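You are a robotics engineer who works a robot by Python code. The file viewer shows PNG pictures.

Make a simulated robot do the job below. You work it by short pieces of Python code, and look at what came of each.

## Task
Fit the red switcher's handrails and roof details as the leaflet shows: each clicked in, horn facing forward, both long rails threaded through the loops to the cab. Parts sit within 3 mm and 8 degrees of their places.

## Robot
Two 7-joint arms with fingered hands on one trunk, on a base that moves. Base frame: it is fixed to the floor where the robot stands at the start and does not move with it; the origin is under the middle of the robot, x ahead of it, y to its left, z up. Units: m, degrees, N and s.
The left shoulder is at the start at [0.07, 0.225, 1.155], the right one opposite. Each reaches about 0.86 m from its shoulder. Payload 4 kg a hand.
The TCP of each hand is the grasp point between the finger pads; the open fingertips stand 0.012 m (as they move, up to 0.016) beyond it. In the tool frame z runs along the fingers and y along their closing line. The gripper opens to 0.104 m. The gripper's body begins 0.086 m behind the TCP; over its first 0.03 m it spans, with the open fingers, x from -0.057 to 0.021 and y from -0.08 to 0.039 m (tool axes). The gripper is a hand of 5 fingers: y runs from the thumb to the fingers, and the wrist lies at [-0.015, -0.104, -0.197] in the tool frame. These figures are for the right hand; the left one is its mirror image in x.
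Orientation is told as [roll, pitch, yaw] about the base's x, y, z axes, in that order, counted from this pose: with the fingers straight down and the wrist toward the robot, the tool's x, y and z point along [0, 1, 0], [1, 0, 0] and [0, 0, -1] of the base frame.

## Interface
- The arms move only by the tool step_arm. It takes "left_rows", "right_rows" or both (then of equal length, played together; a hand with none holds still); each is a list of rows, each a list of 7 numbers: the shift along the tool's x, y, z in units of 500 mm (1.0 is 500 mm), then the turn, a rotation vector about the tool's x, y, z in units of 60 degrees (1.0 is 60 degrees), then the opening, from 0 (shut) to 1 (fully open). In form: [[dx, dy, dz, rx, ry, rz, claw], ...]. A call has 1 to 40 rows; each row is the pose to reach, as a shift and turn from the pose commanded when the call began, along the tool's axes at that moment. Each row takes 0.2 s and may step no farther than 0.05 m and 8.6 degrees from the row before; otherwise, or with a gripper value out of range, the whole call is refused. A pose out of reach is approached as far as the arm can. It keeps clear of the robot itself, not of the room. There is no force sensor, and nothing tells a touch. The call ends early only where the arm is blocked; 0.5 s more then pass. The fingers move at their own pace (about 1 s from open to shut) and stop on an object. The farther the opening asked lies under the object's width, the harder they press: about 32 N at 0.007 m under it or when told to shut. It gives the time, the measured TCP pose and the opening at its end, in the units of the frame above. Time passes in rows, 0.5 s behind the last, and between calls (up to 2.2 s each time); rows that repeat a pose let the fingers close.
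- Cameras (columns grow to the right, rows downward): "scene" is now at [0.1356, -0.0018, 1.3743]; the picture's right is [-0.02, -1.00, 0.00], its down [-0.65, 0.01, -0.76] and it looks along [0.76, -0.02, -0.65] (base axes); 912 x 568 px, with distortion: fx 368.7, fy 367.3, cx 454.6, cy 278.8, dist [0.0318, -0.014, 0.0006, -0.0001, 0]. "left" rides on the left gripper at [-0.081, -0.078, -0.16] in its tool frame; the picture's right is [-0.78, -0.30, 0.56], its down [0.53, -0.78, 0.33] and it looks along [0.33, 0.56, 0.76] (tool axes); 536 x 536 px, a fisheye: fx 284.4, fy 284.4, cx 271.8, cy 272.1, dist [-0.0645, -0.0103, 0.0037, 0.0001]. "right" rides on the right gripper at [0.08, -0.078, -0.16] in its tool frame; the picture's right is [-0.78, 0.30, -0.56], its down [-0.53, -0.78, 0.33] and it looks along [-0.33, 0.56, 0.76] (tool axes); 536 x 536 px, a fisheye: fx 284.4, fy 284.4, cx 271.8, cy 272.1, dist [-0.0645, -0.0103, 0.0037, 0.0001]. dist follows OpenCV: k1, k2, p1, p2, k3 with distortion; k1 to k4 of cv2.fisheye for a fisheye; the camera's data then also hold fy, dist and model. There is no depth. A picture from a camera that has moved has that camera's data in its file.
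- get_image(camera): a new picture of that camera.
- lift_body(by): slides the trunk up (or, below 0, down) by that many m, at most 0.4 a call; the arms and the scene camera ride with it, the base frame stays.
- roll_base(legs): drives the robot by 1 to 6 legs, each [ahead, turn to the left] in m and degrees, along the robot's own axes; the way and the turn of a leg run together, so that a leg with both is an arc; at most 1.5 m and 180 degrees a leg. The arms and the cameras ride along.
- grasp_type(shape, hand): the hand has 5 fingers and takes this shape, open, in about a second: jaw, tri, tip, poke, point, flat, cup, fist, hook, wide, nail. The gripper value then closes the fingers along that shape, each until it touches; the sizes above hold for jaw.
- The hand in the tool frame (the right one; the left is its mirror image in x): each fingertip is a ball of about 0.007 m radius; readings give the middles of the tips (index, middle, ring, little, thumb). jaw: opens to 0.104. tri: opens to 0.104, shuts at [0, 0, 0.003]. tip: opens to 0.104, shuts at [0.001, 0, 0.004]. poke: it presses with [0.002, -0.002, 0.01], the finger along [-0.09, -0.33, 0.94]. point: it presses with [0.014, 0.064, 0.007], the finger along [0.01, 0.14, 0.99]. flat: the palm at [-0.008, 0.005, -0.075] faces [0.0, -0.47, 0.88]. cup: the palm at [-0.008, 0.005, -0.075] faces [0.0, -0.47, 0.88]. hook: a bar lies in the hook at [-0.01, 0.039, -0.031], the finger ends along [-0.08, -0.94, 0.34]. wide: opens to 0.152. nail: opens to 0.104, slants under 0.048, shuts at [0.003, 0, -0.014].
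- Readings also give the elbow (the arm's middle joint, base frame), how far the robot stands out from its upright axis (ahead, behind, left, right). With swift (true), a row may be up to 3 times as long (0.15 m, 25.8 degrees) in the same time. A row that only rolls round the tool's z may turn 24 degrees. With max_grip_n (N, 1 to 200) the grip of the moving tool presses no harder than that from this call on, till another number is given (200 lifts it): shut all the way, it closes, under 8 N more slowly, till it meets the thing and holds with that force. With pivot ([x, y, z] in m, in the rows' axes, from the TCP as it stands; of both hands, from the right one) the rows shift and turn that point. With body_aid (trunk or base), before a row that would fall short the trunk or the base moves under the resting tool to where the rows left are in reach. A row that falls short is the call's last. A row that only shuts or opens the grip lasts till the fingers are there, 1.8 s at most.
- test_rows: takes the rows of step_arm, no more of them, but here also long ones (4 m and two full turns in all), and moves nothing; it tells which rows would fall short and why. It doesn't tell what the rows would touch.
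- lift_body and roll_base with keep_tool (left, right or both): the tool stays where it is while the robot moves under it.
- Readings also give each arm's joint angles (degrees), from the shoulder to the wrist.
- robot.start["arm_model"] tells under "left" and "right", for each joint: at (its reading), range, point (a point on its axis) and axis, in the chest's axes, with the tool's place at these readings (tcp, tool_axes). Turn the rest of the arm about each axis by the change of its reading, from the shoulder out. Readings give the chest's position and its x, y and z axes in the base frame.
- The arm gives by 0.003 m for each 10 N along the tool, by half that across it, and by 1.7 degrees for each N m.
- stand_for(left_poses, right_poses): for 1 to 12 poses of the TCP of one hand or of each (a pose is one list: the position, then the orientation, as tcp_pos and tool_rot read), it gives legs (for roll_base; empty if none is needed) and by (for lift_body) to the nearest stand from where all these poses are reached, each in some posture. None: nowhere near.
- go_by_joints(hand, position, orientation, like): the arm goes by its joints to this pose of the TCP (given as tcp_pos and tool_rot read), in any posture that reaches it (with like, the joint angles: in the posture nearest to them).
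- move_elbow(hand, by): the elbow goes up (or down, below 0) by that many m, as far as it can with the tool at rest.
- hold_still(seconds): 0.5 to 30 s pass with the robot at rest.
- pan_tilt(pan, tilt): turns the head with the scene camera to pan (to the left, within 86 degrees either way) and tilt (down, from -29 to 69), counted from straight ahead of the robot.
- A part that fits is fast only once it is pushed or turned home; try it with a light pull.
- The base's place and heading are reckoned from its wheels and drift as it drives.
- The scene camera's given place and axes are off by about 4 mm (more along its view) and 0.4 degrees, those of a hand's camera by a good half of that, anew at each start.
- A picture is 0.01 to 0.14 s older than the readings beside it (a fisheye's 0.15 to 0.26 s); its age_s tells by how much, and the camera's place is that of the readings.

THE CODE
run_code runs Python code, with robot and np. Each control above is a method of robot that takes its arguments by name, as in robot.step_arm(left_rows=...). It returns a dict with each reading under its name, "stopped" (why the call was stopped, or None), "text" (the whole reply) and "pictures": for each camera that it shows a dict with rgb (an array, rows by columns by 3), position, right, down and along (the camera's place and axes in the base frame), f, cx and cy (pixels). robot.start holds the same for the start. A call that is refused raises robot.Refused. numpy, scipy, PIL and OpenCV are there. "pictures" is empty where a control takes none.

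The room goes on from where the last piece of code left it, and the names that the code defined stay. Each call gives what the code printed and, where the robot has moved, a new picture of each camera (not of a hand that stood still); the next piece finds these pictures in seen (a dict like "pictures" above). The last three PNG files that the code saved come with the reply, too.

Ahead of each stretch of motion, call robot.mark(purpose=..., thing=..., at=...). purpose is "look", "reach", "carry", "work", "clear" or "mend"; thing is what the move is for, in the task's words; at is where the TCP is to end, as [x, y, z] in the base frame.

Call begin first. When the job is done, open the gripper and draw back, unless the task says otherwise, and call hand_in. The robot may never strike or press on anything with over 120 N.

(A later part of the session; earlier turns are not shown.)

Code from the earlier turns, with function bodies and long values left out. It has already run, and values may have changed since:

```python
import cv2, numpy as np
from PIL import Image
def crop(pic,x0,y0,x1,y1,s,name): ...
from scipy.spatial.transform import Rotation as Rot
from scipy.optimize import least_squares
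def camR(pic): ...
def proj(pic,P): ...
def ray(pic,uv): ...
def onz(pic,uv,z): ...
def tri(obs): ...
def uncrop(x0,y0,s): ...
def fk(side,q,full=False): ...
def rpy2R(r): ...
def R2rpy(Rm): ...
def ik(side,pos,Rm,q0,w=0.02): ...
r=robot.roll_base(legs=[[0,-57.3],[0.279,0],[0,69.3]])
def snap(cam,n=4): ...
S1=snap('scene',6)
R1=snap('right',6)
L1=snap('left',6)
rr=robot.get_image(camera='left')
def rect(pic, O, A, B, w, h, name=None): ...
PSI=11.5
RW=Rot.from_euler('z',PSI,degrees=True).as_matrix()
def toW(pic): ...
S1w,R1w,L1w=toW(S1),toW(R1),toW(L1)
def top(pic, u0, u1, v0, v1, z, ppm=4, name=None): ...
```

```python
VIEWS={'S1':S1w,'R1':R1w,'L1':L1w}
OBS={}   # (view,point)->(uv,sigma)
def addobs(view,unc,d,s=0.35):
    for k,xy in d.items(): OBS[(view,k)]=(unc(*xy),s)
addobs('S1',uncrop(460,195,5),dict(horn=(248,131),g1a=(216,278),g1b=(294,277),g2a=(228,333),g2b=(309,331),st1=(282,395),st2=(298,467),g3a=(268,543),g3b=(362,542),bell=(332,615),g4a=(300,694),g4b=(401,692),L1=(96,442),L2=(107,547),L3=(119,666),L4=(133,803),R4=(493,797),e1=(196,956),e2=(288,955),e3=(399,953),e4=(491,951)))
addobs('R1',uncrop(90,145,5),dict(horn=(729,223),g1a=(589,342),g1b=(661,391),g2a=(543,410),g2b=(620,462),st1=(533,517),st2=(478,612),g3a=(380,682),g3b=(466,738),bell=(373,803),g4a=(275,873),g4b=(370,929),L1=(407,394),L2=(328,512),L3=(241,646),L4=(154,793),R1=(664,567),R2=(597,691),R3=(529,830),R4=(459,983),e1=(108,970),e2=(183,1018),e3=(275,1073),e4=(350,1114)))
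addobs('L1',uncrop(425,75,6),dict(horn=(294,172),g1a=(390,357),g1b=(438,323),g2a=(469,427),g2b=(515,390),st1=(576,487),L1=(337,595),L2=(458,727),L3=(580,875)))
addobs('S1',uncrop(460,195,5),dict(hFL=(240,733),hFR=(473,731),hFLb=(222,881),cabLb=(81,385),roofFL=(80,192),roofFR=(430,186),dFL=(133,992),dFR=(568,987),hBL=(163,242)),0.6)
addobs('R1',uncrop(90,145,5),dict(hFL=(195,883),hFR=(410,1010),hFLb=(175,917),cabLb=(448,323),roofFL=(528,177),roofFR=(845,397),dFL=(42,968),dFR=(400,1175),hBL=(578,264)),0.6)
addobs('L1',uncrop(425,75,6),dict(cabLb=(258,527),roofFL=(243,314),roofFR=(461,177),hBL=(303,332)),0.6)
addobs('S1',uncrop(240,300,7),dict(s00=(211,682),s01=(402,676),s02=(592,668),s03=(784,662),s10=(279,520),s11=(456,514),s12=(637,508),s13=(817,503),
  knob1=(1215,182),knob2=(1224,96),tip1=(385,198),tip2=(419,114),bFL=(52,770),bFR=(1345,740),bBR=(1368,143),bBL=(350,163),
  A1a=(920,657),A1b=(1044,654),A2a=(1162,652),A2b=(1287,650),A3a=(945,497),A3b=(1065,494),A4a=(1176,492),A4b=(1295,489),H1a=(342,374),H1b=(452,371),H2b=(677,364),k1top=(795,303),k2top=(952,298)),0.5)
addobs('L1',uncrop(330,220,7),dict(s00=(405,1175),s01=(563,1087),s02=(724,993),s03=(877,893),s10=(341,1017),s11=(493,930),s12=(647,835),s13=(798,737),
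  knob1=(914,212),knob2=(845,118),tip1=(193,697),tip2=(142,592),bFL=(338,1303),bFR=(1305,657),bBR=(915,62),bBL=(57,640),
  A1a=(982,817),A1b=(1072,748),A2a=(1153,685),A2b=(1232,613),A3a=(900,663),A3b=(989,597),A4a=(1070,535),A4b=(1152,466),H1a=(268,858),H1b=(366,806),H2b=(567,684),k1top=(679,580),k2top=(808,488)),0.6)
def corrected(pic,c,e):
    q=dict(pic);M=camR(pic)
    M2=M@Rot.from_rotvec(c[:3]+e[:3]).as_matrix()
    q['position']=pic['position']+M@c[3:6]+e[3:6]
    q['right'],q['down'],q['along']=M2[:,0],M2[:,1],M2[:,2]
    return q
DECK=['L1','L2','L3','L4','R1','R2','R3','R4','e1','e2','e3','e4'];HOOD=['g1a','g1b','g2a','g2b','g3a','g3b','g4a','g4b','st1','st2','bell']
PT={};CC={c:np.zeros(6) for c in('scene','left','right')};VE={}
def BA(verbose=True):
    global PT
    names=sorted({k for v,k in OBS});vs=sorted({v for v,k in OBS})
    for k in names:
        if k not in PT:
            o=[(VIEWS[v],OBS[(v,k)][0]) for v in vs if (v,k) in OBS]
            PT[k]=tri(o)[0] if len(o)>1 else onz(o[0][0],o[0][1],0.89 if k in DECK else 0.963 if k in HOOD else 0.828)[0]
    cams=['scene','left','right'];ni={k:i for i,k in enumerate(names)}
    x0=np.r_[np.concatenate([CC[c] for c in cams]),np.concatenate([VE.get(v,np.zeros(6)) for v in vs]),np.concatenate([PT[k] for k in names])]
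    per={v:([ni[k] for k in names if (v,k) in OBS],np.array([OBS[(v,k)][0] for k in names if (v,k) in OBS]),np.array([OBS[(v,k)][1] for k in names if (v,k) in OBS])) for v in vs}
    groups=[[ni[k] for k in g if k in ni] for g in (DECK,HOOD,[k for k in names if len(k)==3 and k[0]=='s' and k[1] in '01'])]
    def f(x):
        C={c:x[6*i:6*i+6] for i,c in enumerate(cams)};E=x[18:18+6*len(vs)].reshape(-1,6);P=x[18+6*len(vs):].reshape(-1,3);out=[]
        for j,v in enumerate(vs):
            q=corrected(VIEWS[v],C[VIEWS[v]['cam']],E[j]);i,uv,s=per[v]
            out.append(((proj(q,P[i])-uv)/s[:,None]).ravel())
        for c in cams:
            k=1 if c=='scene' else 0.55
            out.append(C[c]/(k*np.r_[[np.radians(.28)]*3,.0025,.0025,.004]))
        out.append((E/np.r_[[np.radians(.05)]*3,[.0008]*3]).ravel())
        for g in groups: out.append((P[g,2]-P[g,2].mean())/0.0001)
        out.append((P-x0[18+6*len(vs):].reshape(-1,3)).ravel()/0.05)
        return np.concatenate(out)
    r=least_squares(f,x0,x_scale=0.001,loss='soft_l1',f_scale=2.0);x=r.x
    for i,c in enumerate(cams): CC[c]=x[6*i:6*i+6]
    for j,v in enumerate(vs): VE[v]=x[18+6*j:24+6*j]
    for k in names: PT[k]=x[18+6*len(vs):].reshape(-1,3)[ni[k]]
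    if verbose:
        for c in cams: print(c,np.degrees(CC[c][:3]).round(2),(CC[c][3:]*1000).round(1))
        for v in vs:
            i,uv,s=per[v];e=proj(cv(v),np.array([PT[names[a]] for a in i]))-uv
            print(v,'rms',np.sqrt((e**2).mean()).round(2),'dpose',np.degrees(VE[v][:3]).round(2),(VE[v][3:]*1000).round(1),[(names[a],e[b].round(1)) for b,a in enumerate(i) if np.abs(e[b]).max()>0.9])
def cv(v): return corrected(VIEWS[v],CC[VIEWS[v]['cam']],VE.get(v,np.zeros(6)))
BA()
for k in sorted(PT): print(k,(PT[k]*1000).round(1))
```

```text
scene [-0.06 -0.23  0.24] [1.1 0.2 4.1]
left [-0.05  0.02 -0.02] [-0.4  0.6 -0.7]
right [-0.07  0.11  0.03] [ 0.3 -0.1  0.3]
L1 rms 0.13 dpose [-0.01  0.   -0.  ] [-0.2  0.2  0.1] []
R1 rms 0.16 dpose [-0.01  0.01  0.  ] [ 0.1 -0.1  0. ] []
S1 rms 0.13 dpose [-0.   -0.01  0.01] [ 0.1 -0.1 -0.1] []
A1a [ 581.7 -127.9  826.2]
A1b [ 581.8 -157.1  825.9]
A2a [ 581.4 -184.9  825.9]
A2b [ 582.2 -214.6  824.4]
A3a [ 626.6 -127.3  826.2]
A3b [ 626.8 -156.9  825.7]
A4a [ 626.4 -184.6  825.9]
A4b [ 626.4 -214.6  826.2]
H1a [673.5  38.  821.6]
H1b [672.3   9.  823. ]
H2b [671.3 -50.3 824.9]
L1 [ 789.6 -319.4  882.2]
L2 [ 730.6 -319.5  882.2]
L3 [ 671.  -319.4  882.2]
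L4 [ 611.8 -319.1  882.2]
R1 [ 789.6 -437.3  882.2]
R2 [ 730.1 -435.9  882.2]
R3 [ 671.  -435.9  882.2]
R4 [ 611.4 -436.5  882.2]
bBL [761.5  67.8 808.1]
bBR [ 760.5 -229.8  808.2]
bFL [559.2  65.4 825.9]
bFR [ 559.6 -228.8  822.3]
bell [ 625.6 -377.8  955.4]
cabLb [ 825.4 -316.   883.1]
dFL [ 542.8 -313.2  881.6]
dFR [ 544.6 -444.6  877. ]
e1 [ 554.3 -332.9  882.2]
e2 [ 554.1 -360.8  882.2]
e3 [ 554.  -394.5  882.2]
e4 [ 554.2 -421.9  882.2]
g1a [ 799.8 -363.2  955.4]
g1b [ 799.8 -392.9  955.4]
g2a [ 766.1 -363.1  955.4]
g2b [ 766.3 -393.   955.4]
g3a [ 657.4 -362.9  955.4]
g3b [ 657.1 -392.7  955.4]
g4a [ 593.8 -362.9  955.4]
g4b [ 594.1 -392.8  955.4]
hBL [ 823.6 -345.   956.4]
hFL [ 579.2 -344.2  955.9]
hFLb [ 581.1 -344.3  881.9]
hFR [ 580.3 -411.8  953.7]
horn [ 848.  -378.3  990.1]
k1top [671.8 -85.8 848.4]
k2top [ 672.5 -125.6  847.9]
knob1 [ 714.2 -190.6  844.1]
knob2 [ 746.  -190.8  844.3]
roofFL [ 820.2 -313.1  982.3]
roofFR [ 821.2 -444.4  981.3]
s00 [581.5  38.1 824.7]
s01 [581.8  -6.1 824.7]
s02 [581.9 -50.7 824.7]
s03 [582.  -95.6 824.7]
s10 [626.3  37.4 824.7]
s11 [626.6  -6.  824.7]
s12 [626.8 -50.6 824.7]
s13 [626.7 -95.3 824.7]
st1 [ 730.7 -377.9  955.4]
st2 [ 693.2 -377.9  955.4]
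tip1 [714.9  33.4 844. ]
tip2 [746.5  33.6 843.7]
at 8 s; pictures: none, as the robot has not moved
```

```python
CMD={'right':dict(p=np.array([0.5807,-0.4262,1.1668]),R=rpy2R([0,0,0]),g=1.0),'left':dict(p=np.array([0.6394,0.0277,1.1505]),R=rpy2R([0,0,0]),g=1.0)}
LOG=[];LAST={}
def meas(r,h): return RW.T@np.array(r[h+'_tcp_pos']),RW.T@rpy2R(r[h+'_tool_rot'])
def mark(purpose,thing,p): robot.mark(purpose=purpose,thing=thing,at=[float(a) for a in np.round(RW@np.asarray(p,float),4)])
def report(r,hands):
    global LAST
    LAST=r
    if r['stopped']: print('STOPPED',r['stopped'])
    for h in hands:
        p,Rm=meas(r,h);c=CMD[h]
        dr=np.degrees(Rot.from_matrix(Rm@c['R'].T).as_rotvec())
        LOG.append((h,c['p'].copy(),c['R'].copy(),p,Rm,r[h+'_joint angles'],r['time_s']))
        print(h,'cmd',(c['p']*1000).round(1),R2rpy(c['R']).round(1),'err',((p-c['p'])*1000).round(1),dr.round(2),'w',r[h+'_gripper_width'],'t',r['time_s'])
def path(h,wps,step=0.03,rstep=6.0,ease=True,nmin=1):
    """wps: list of (p,R or rpy or None,g or None); returns list of (p,R,g), corners rounded by the sampling"""
    c=CMD[h];K=[(c['p'],c['R'],c['g'])]
    for p,Rm,g in wps:
        Rm=K[-1][1] if Rm is None else (rpy2R(Rm) if np.shape(Rm)==(3,) else Rm)
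        K.append((K[-1][0] if p is None else np.array(p,float),Rm,K[-1][2] if g is None else g))
    L=[max(np.linalg.norm(b[0]-a[0])/step,np.degrees(Rot.from_matrix(a[1].T@b[1]).magnitude())/rstep,1e-6) for a,b in zip(K,K[1:])]
    cum=np.r_[0,np.cumsum(L)];n=max(nmin,int(np.ceil(cum[-1]*(1.3 if ease else 1)-1e-6)))
    out=[]
    for i in range(1,n+1):
        t=i/n
        if ease: t=0.5*t+0.5*(3*t*t-2*t**3)
        s=t*cum[-1];j=min(np.searchsorted(cum,s,side='left')-1,len(L)-1);j=max(j,0);f=min((s-cum[j])/L[j],1)
        a,b=K[j],K[j+1]
        out.append((a[0]+f*(b[0]-a[0]),a[1]@Rot.from_rotvec(f*Rot.from_matrix(a[1].T@b[1]).as_rotvec()).as_matrix(),a[2]+f*(b[2]-a[2])))
    return out
def torows(h,seq):
    c=CMD[h]
    return [[float(x) for x in np.r_[c['R'].T@(p-c['p'])/0.5,np.degrees(Rot.from_matrix(c['R'].T@Rm).as_rotvec())/60,np.clip(g,0,1)]] for p,Rm,g in seq]
def play(seqs,**kw):
    n=max(len(s) for s in seqs.values())
    seqs={h:s+[s[-1]]*(n-len(s)) for h,s in seqs.items()}
    r=robot.step_arm(**{h+'_rows':torows(h,s) for h,s in seqs.items()},**kw)
    for h,s in seqs.items(): CMD[h]=dict(p=s[-1][0].copy(),R=s[-1][1].copy(),g=s[-1][2])
    report(r,list(seqs));return r
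def go(h,wps,step=0.03,rstep=6.0,ease=True,nmin=1,hold=0,**kw):
    s=path(h,wps,step,rstep,ease,nmin);return play({h:s+[s[-1]]*hold},**kw)
def test(h,wps,**kw):
    r=robot.test_rows(**{h+'_rows':torows(h,path(h,wps,**kw))});print(r['text'])
def view(name,cam,n=4):
    q=toW(snap(cam,n));VIEWS[name]=q
    if cam!='scene': q['cmd']={k:np.copy(v) for k,v in CMD[cam].items()}
    return q
test('right',[((0.60,-0.33,1.07),(0,0,0),0.3),((0.582,-0.12,0.96),(0,0,0),0.2),((0.582,-0.095,0.865),(15,0,0),0.2)])
print(rpy2R([15,0,0])[:,2])
mark('reach','first stanchion on the parts board',(0.60,-0.33,1.07))
r=robot.grasp_type(shape='tip',hand='right');print(r['right_fingertips'],r['right_gripper_width'])
r=go('right',[((0.60,-0.33,1.07),(0,0,0),0.25)]);print(r['text'])
R2=view('R2','right');S2=view('S2','scene',2)
```

```text
every row is in reach
right fingertips at the last pose, as now bent (base frame): [[0.644, 0.041, 0.864], [0.649, 0.026, 0.858], [0.652, 0.009, 0.858], [0.654, -0.011, 0.872], [0.531, 0.012, 0.863]]
[ 0.      0.2588 -0.9659]
[[0.0002, 0.0582, 0.0032], [-0.0089, -0.0032, -0.0458], [-0.0245, -0.0069, -0.0535], [-0.0368, -0.0085, -0.0571], [0.0003, -0.0586, 0.0027]] 0.1035
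right cmd [ 600. -330. 1070.] [0. 0. 0.] err [ 0.6 -0.6 -0.4] [-0.  -0.1 -0.1] w 0.0291 t 10.2
time_s: 10.2
left_tcp_pos: [0.6226, 0.1551, 1.1497]
left_tool_rot: [0.0, 0.0, 11.6]
left_gripper_width: 0.1038
left_shape: jaw
left_fingertips: [[-0.0058, 0.058, 0.0031], [0.0114, 0.059, 0.0037], [0.0279, 0.06, -0.0003], [0.0426, 0.0567, -0.0188], [-0.0005, -0.0591, 0.0028]]
left_joint angles: [73.6, 43.4, -26.9, 105.3, 57.4, -115.3, 33.4]
left_elbow: [0.3632, 0.2622, 1.1008]
right_tcp_pos: [0.6544, -0.2042, 1.0696]
right_tool_rot: [0.0, -0.1, 11.4]
right_gripper_width: 0.0291
right_shape: tip
right_fingertips: [[0.0009, 0.0182, 0.003], [-0.0091, -0.0038, -0.0486], [-0.0244, -0.0075, -0.056], [-0.0364, -0.0081, -0.062], [0.0003, -0.0213, 0.0029]]
right_joint angles: [95.3, 31.8, -74.2, 116.2, -114.9, 99.6, -101.5]
right_elbow: [0.5778, -0.5383, 1.1837]
right joints allow a turn about the tool's z of: [310.0, -60.0]
trunk travel left (down, up): [-0.65, 0.29]
robot x, y, heading: [0.1508, -0.2334, 11.4]
stands out: [0.615, 0.27, 0.526, 0.452]
chest position: [0.1507, -0.2341, 1.1541]
chest axes: [[0.9801, 0.1983, -0.0003], [-0.1983, 0.9801, -0.0002], [0.0003, 0.0002, 1.0]]
head pan, tilt: [-1.2, 40.8]
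at 10 s; pictures: scene, right
```

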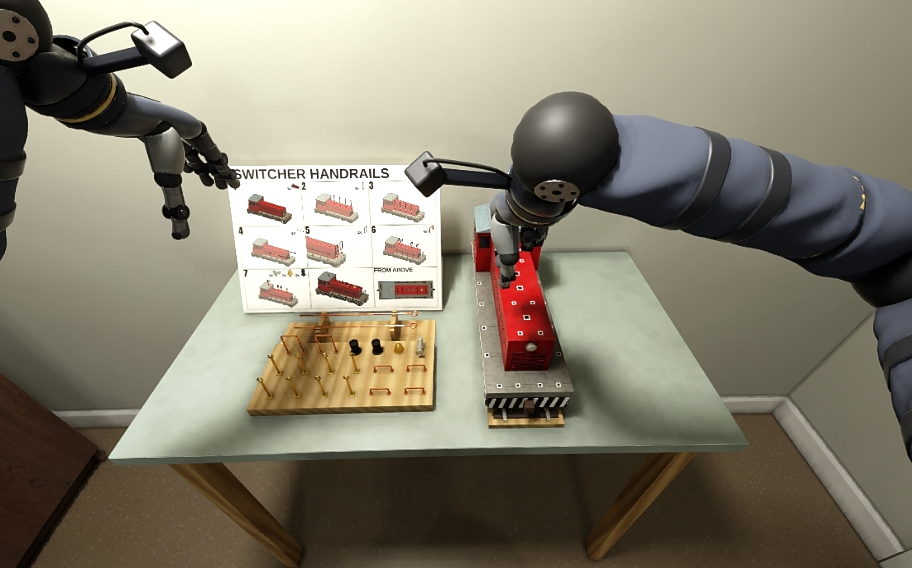

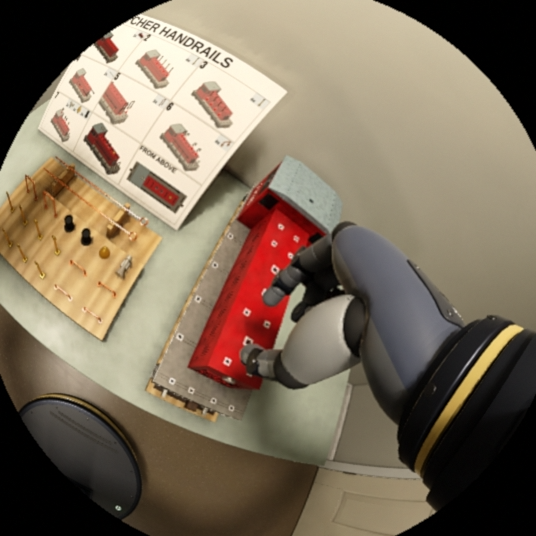

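```python
L2=view('L2','left');print(L2['position'],L1w['position'],L2['along'],L1w['along'])
def shift(a,b,box):
    x0,y0,x1,y1=box
    A=cv2.cvtColor(a['rgb'][y0:y1,x0:x1],cv2.COLOR_RGB2GRAY).astype(np.float32);B=cv2.cvtColor(b['rgb'][y0:y1,x0:x1],cv2.COLOR_RGB2GRAY).astype(np.float32)
    W=np.eye(2,3,dtype=np.float32);cc,W=cv2.findTransformECC(A,B,W,cv2.MOTION_TRANSLATION,(3,100,1e-6),None,3);return W[:,2].round(2)
print('left board',shift(L1w,L2,(340,230,500,400)),'left thumb',shift(L1w,L2,(260,370,330,430)))
print('scene board',shift(S1w,S2,(240,300,445,420)),'scene left cam',shift(S1w,S2,(120,10,200,90)),'fingers',shift(S1w,S2,(150,140,225,245)),'loco front',shift(S1w,S2,(470,340,590,440)))
print(S1w['position'],S2['position'],S1w['along'],S2['along'])
crop(R2,140,150,380,430,5,'a.png')
crop(R2,0,150,170,345,7,'b.png')
crop(R2,35,10,295,235,6,'c.png')
```

```text
[ 0.5632 -0.0527  1.31  ] [ 0.563  -0.053   1.3101] [ 0.5549  0.3346 -0.7616] [ 0.5546  0.3352 -0.7616]
left board [-0.12  0.64] left thumb [-0.02 -0.  ]
scene board [-0.18 -0.49] scene left cam [-1.05 -2.64] fingers [-0.72 -1.37] loco front [ 0.58 -0.62]
[ 0.2357 -0.2613  1.3743] [ 0.2358 -0.2606  1.3726] [ 0.7569 -0.0163 -0.6533] [ 0.7568 -0.0173 -0.6534]
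at 10 s; pictures: a.png, b.png, c.png
```

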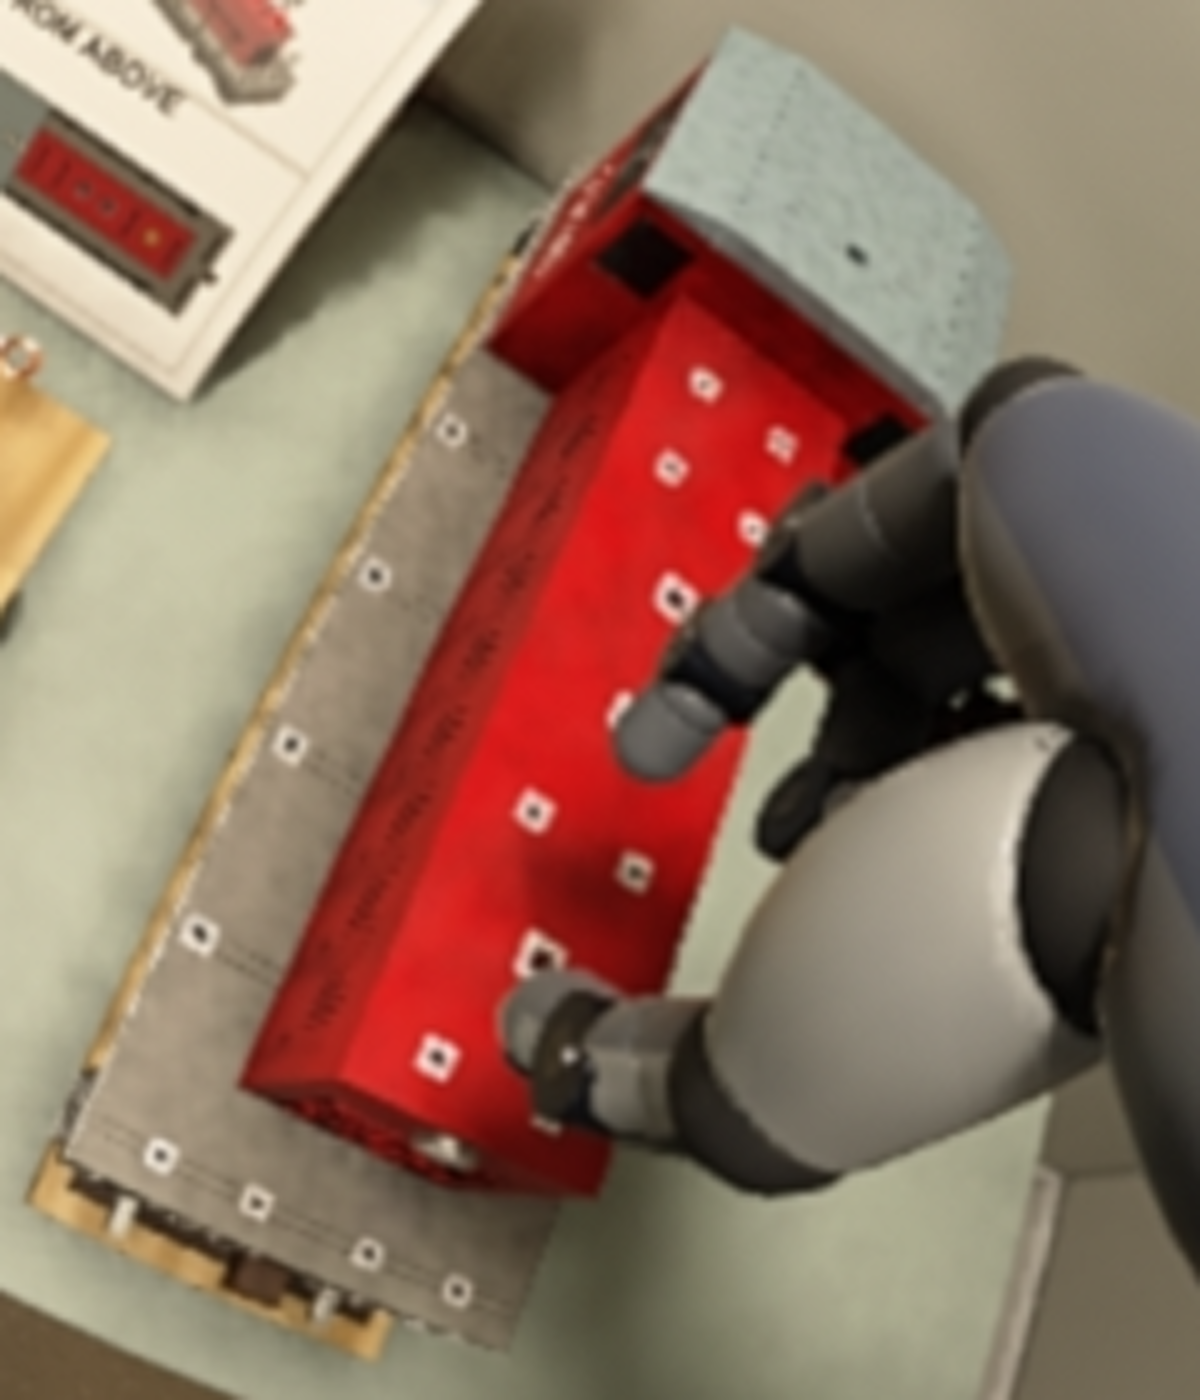

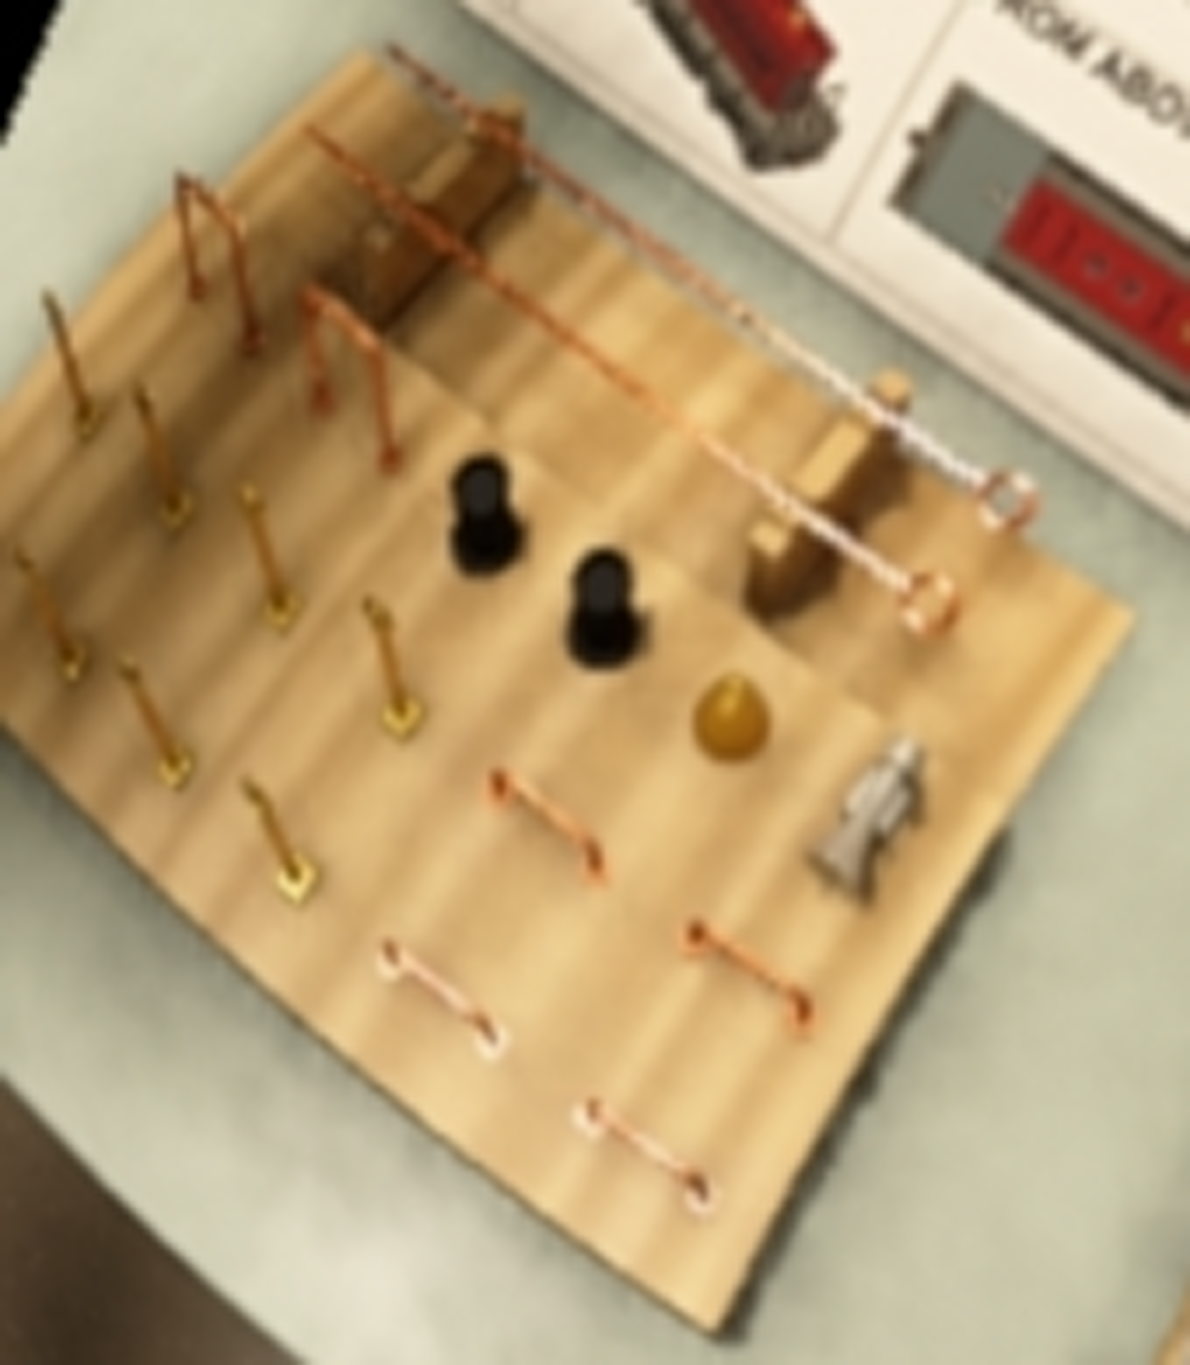

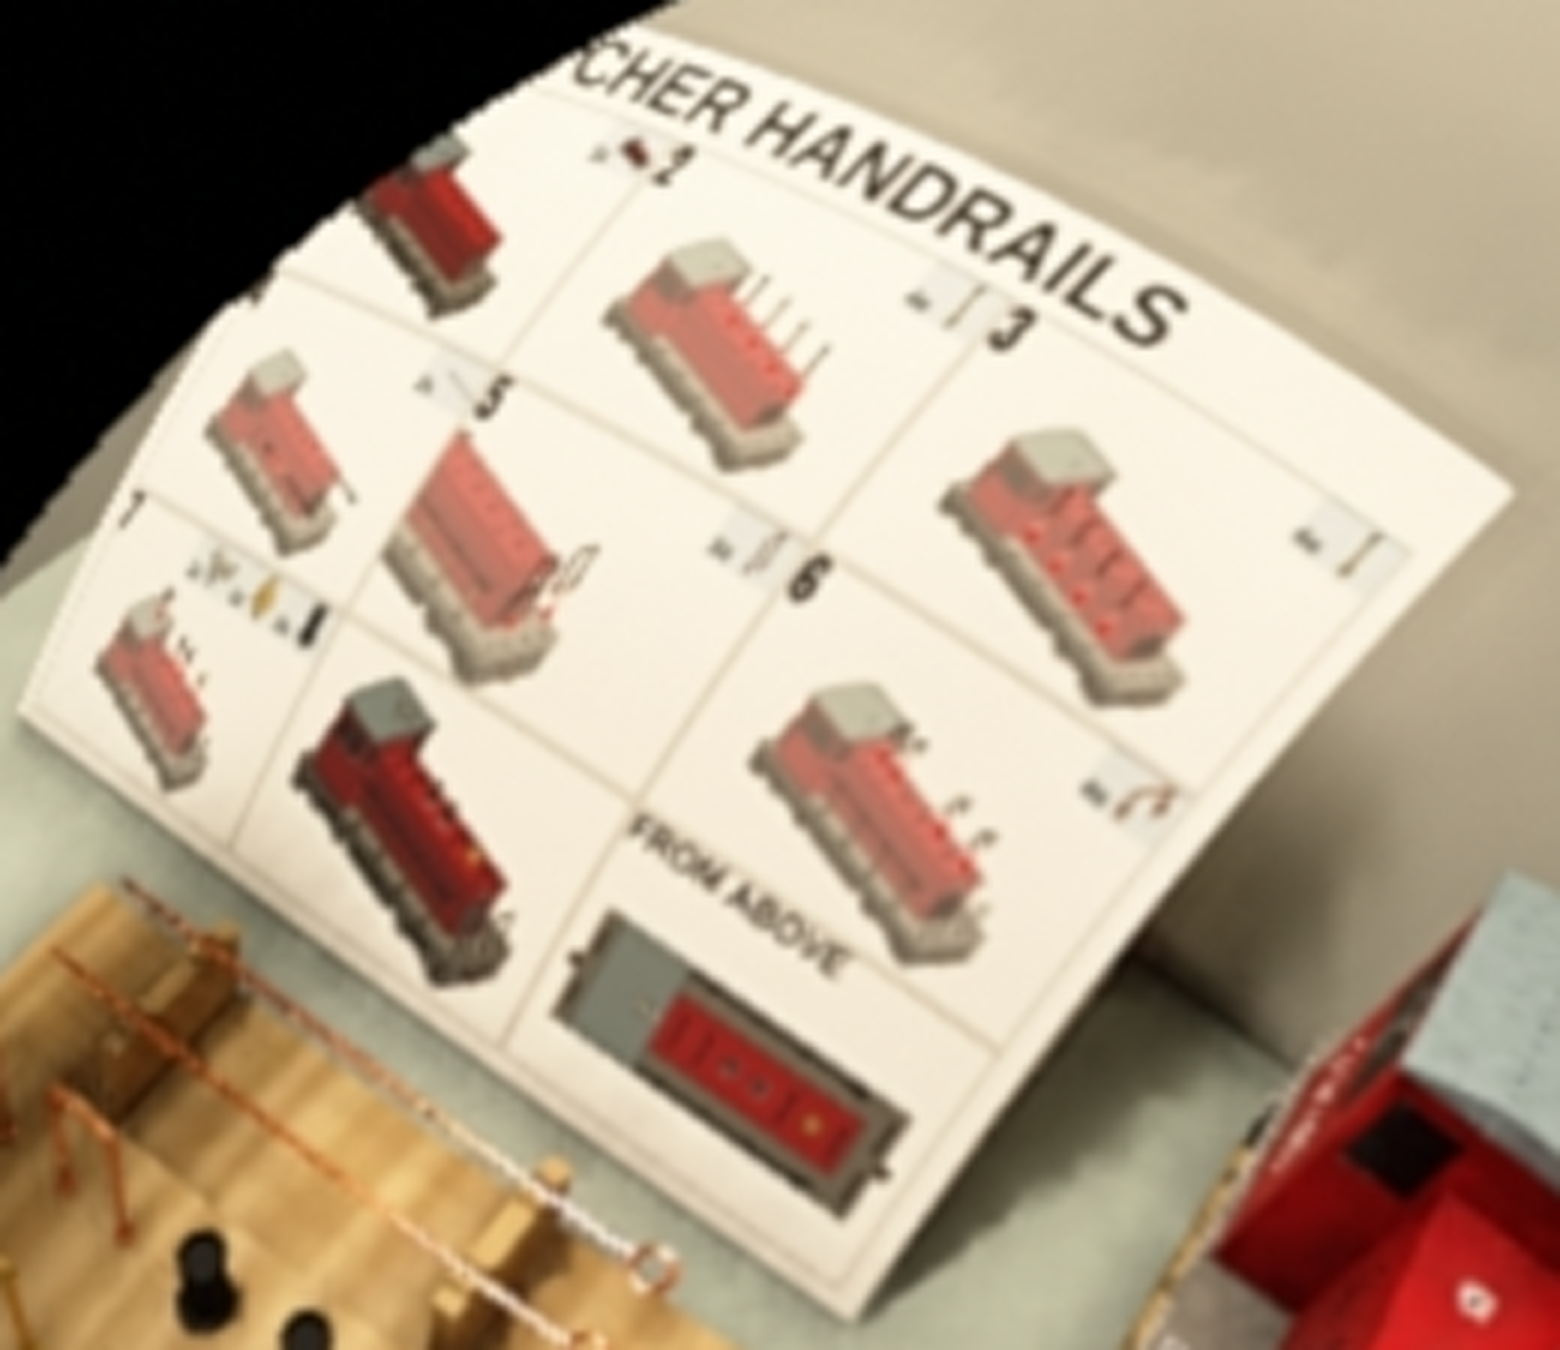

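```python
from scipy import ndimage as ndi
from scipy.optimize import minimize
def samp(pic,P,ch=None):
    uv=proj(pic,P);im=pic.get('f32',pic['rgb'].astype(np.float32))
    if 'spl' not in pic: pic['spl']=[ndi.spline_filter(im[...,c].astype(float),3) for c in range(3)]
    return np.stack([ndi.map_coordinates(pic['spl'][c],[uv[:,1],uv[:,0]],order=3,prefilter=False,mode='nearest') for c in range(3)],1)
def findsock(pic,P,half=0.0042,search=0.003):
    # template fit: white square frame with dark hole, on plane z=P[2]
    big=half>0.0045
    g=np.arange(-0.0066-(0.001 if big else 0),0.00661+(0.001 if big else 0),0.0003);A,B=np.meshgrid(g,g,indexing='ij')
    D=np.stack([A.ravel(),B.ravel(),0*A.ravel()],1)
    px=np.linalg.norm(P-pic['position'])/pic['f']
    m=np.maximum(abs(A),abs(B));hole=half-0.0022
    T=ndi.gaussian_filter((m<half)*1.0-(m<hole)*1.25,0.6*px/0.0003).ravel();T-=T.mean();T/=np.linalg.norm(T)
    def sc(d):
        I=samp(pic,P+np.r_[d,0]+D);I=I[:,1]+I[:,2];I=I-I.mean();return -(I@T)/(np.linalg.norm(I)+1e-9)
    best=min(((sc(np.array([a,b])),a,b) for a in np.arange(-search,search+1e-6,0.001) for b in np.arange(-search,search+1e-6,0.001)))
    r=minimize(lambda d:sc(d/1000),np.array(best[1:])*1000,method='Nelder-Mead',options=dict(xatol=0.01,fatol=1e-5,initial_simplex=np.array(best[1:])*1000+np.array([[0,0],[.5,0],[0,.5]])))
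    Q=P+np.r_[r.x/1000,0];return proj(pic,Q)[0],-r.fun,r.x
def autosock(v,names=None,thr=0.8,search=0.003,s=0.15,quiet=False):
    q=cv(v);q['spl']=VIEWS[v].get('spl') or [ndi.spline_filter(VIEWS[v]['f32'][...,c].astype(float),3) for c in range(3)];VIEWS[v]['spl']=q['spl'];out=[]
    for k in names or DECK+HOOD:
        uv=proj(q,PT[k])[0]
        if not(8<uv[0]<q['rgb'].shape[1]-8 and 8<uv[1]<q['rgb'].shape[0]-8): continue
        uv,c,d=findsock(q,PT[k],0.005 if k in('st1','st2','bell') else 0.0039,search)
        if c>thr: OBS[(v,k)]=(uv,s);out.append(f'{k}:{c:.2f}({d[0]:.1f},{d[1]:.1f})')
        else: out.append(f'[{k}:{c:.2f}]')
    if not quiet: print(v,' '.join(out))
for v in ['S1','R1','L1','R2','S2','L2']: autosock(v)
```

```text
S1 [L1:0.61] [L2:0.63] [L3:0.53] [L4:0.69] [R1:0.58] [R2:0.22] [R3:0.20] [R4:0.44] [e1:0.78] [e2:0.74] e3:0.83(-0.2,-0.2) [e4:0.74] g1a:0.83(-0.3,-0.1) g1b:0.91(-0.6,-0.1) g2a:0.89(-0.5,-0.2) g2b:0.96(-0.4,-0.0) g3a:0.96(-0.3,0.0) g3b:0.96(-0.3,-0.1) g4a:0.98(0.1,-0.0) g4b:0.93(-0.4,0.0) st1:0.92(-0.2,-0.1) st2:0.94(-0.2,0.1) bell:0.94(-0.4,-0.0)
R1 L1:0.81(-0.1,-0.3) [L2:0.78] [L3:0.68] [L4:0.78] [R1:0.64] [R2:0.64] [R3:0.52] [R4:0.58] e1:0.88(-0.2,-0.2) e2:0.92(-0.0,0.1) e3:0.95(-0.2,0.1) e4:0.96(-0.3,-0.0) g1a:0.90(-0.4,-0.0) g1b:0.89(-0.5,-0.1) g2a:0.88(-0.2,-0.1) g2b:0.86(-0.5,-0.1) g3a:0.93(-0.4,-0.5) g3b:0.92(-0.1,-0.3) g4a:0.94(-0.0,-0.1) g4b:0.94(-0.2,-0.0) st1:0.91(-0.3,-0.2) st2:0.93(-0.3,-0.2) bell:0.95(-0.0,-0.1)
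L1 [L1:0.76] [L2:0.69] [L3:0.70] [R1:0.50] g1a:0.95(-0.0,0.0) g1b:0.92(-0.1,0.0) g2a:0.94(-0.2,-0.2) g2b:0.94(-0.3,-0.0) st1:0.94(-0.3,-0.2)
R2 [L1:0.73] [L2:0.69] L3:0.82(-0.4,4.2) [L4:0.79] [R1:0.46] [R2:0.55] [R3:0.41] [R4:0.23] e1:0.97(0.5,3.9) e2:0.97(0.7,4.4) e3:0.93(0.6,4.8) e4:0.92(0.4,4.7) g1a:0.87(-2.6,5.1) g1b:0.84(-2.9,5.6) g2a:0.85(-1.9,4.8) g2b:0.85(-2.3,5.6) g3a:0.92(-1.0,4.6) g3b:0.91(-0.6,4.9) g4a:0.94(0.2,4.6) [g4b:0.61] st1:0.88(-1.7,5.1) [st2:0.45] [bell:0.80]
S2 [L1:0.67] [L2:0.62] [L3:0.56] [L4:0.59] [R1:0.57] [R2:0.16] [R3:0.11] [R4:0.78] [e1:0.69] e2:0.86(-0.2,-0.1) e3:0.81(-0.2,-0.2) e4:0.87(-0.6,-0.4) [g1a:0.47] [g1b:0.52] [g2a:0.22] g2b:0.92(-0.3,0.1) g3a:0.94(-0.6,0.0) g3b:0.97(0.0,-0.1) g4a:0.97(0.0,-0.0) g4b:0.97(-0.4,0.0) [st1:0.51] st2:0.96(-0.6,-0.0) bell:0.95(-0.5,0.0)
L2 [L1:0.76] [L2:0.66] [L3:0.61] [R1:0.61] g1a:0.94(-0.5,0.9) g1b:0.92(-0.4,0.4) g2a:0.95(-0.3,0.7) g2b:0.93(-0.7,0.8) st1:0.94(-0.6,0.3)
at 10 s; pictures: none, as the robot has not moved
```

```python
HALF={k:0.0039 for k in DECK+HOOD};HALF.update({k:0.005 for k in('st1','st2','bell')});HALF.update({k:0.0034 for k in DECK[:8]})
def autosock(v,names=None,thr=0.75,search=0.003,s=0.15,quiet=False):
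    q=cv(v);q['spl']=VIEWS[v].get('spl') or [ndi.spline_filter(VIEWS[v]['f32'][...,c].astype(float),3) for c in range(3)];VIEWS[v]['spl']=q['spl'];out=[]
    for k in names or DECK+HOOD:
        uv=proj(q,PT[k])[0]
        if not(8<uv[0]<q['rgb'].shape[1]-8 and 8<uv[1]<q['rgb'].shape[0]-8): continue
        uv,c,d=findsock(q,PT[k],HALF[k],search)
        if c>thr: OBS[(v,k)]=(uv,s);out.append(f'{k}:{c:.2f}({d[0]:.1f},{d[1]:.1f})')
        else: out.append(f'[{k}:{c:.2f}]')
    if not quiet: print(v,' '.join(out))
addobs('R2',uncrop(140,150,5),dict(horn=(855,254),L1=(450,430),L2=(374,576),L3=(290,745),L4=(200,934)),0.3)
addobs('R2',uncrop(0,150,7),dict(s03=(297,882),s13=(402,717),s02=(175,770),s12=(281,612),s11=(176,510),knob1=(929,603),knob2=(1008,501),tip1=(307,128),tip2=(388,48),A1a=(390,961),A1b=(491,1039),A2a=(591,1118),A2b=(699,1196),A3a=(499,787),A3b=(596,866),A4a=(697,938),A4b=(803,1014),bFR=(712,1333),bBR=(1136,610),k1top=(482,487),k2top=(603,582),H2b=(392,463),H1b=(251,341)),0.5)
BA()
for k in ['L1','L4','R1','R4','g1a','g4a','g4b','horn','s00','s03','s13']: print(k,(PT[k]*1000).round(1))
top(cv('R2'),0.535,0.83,-0.45,-0.305,PT['L1'][2],5,'a.png');
```

```text
scene [ 0.04 -0.29  0.26] [1.5 2.3 2.6]
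left [-0.03 -0.09 -0.02] [-1.5  0.6  0.6]
right [-0.05  0.26  0.03] [ 1.1  0.3 -0.2]
L1 rms 0.17 dpose [-0.01 -0.01  0.  ] [-0.2  0.6  0.1] []
L2 rms 0.05 dpose [ 0. -0. -0.] [ 0.2 -0.1  0. ] []
R1 rms 0.15 dpose [ 0.02 -0.02 -0.01] [ 0.3  0.8 -0.7] []
R2 rms 0.17 dpose [-0.03  0.05  0.02] [-0.3 -1.3  1. ] []
S1 rms 0.16 dpose [ 0.   -0.01 -0.01] [-0.1 -0.1 -0.1] []
S2 rms 0.05 dpose [0.   0.   0.02] [ 0.1 -0.  -0.1] []
L1 [ 793.6 -319.8  877.4]
L4 [ 613.6 -319.5  877.4]
R1 [ 793.6 -438.9  877.4]
R4 [ 613.3 -438.   877.4]
g1a [ 803.7 -364.   951.2]
g4a [ 595.4 -363.8  951.2]
g4b [ 595.4 -393.9  951.2]
horn [ 852.5 -379.1  986.5]
s00 [583.4  41.8 818.6]
s03 [583.8 -93.7 818.6]
s13 [629.  -93.4 818.6]
at 10 s; pictures: a.png
```

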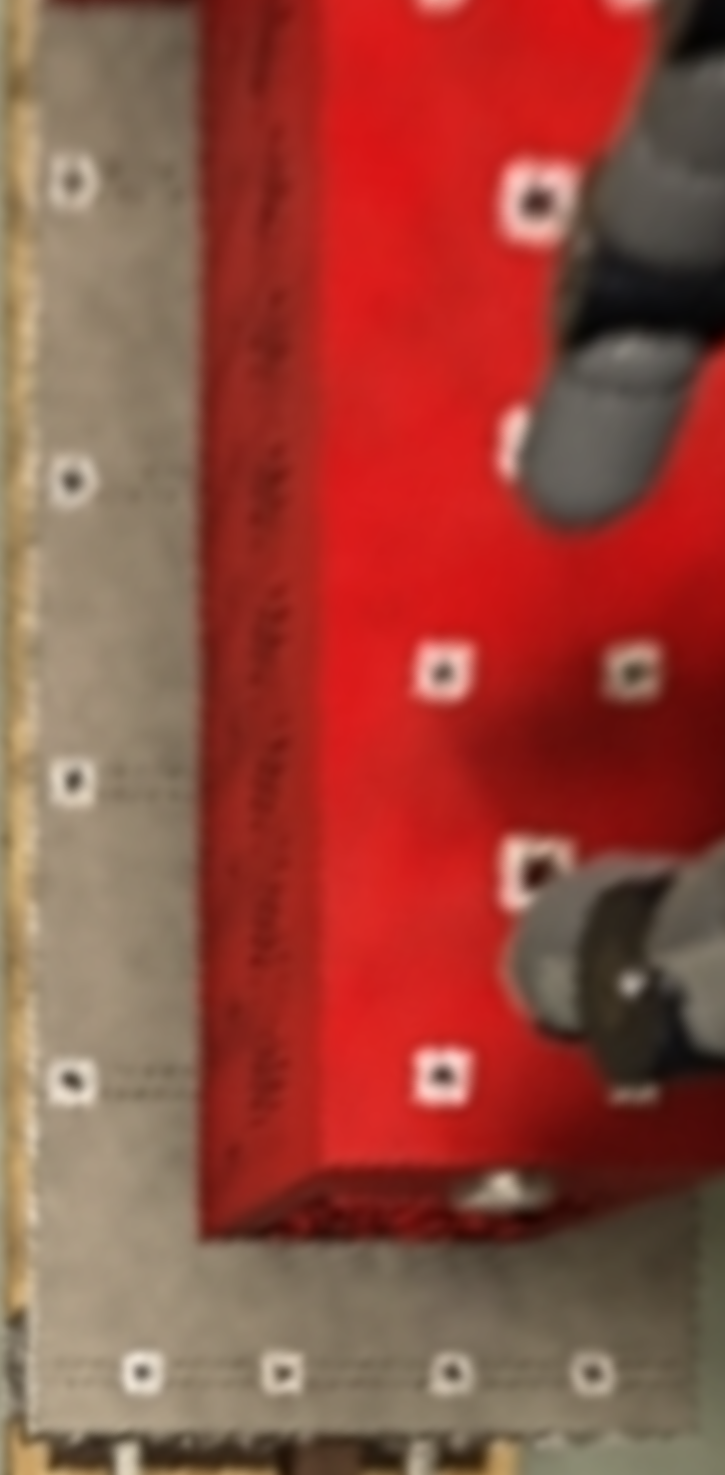

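```python
mark('reach','first stanchion on the parts board',(0.584,-0.094,0.892))
r=go('right',[((0.586,-0.13,0.95),(15,0,0),0.13),((0.584,-0.094,0.892),(15,0,0),0.10)]);print(r['right_fingertips'],r['right_joint angles'])
R3=view('R3','right',6);S3=view('S3','scene',3);L3=view('L3','left',4)
crop(R3,150,250,370,470,6,'a.png')
crop(S3,290,280,420,420,8,'b.png')
```

```text
right cmd [584. -94. 892.] [15.  0.  0.] err [ 0.2 -0.5 -0.5] [-0.3  0.2  0. ] w 0.0099 t 13.5
[[0.0021, 0.0066, 0.0034], [-0.0091, -0.0038, -0.0486], [-0.0252, -0.0066, -0.0567], [-0.0358, -0.0079, -0.0629], [0.0008, -0.0078, 0.0005]] [75.9, 0.8, -89.8, 96.5, -142.4, 82.9, -77.6]
at 14 s; pictures: scene, right, a.png, b.png
```

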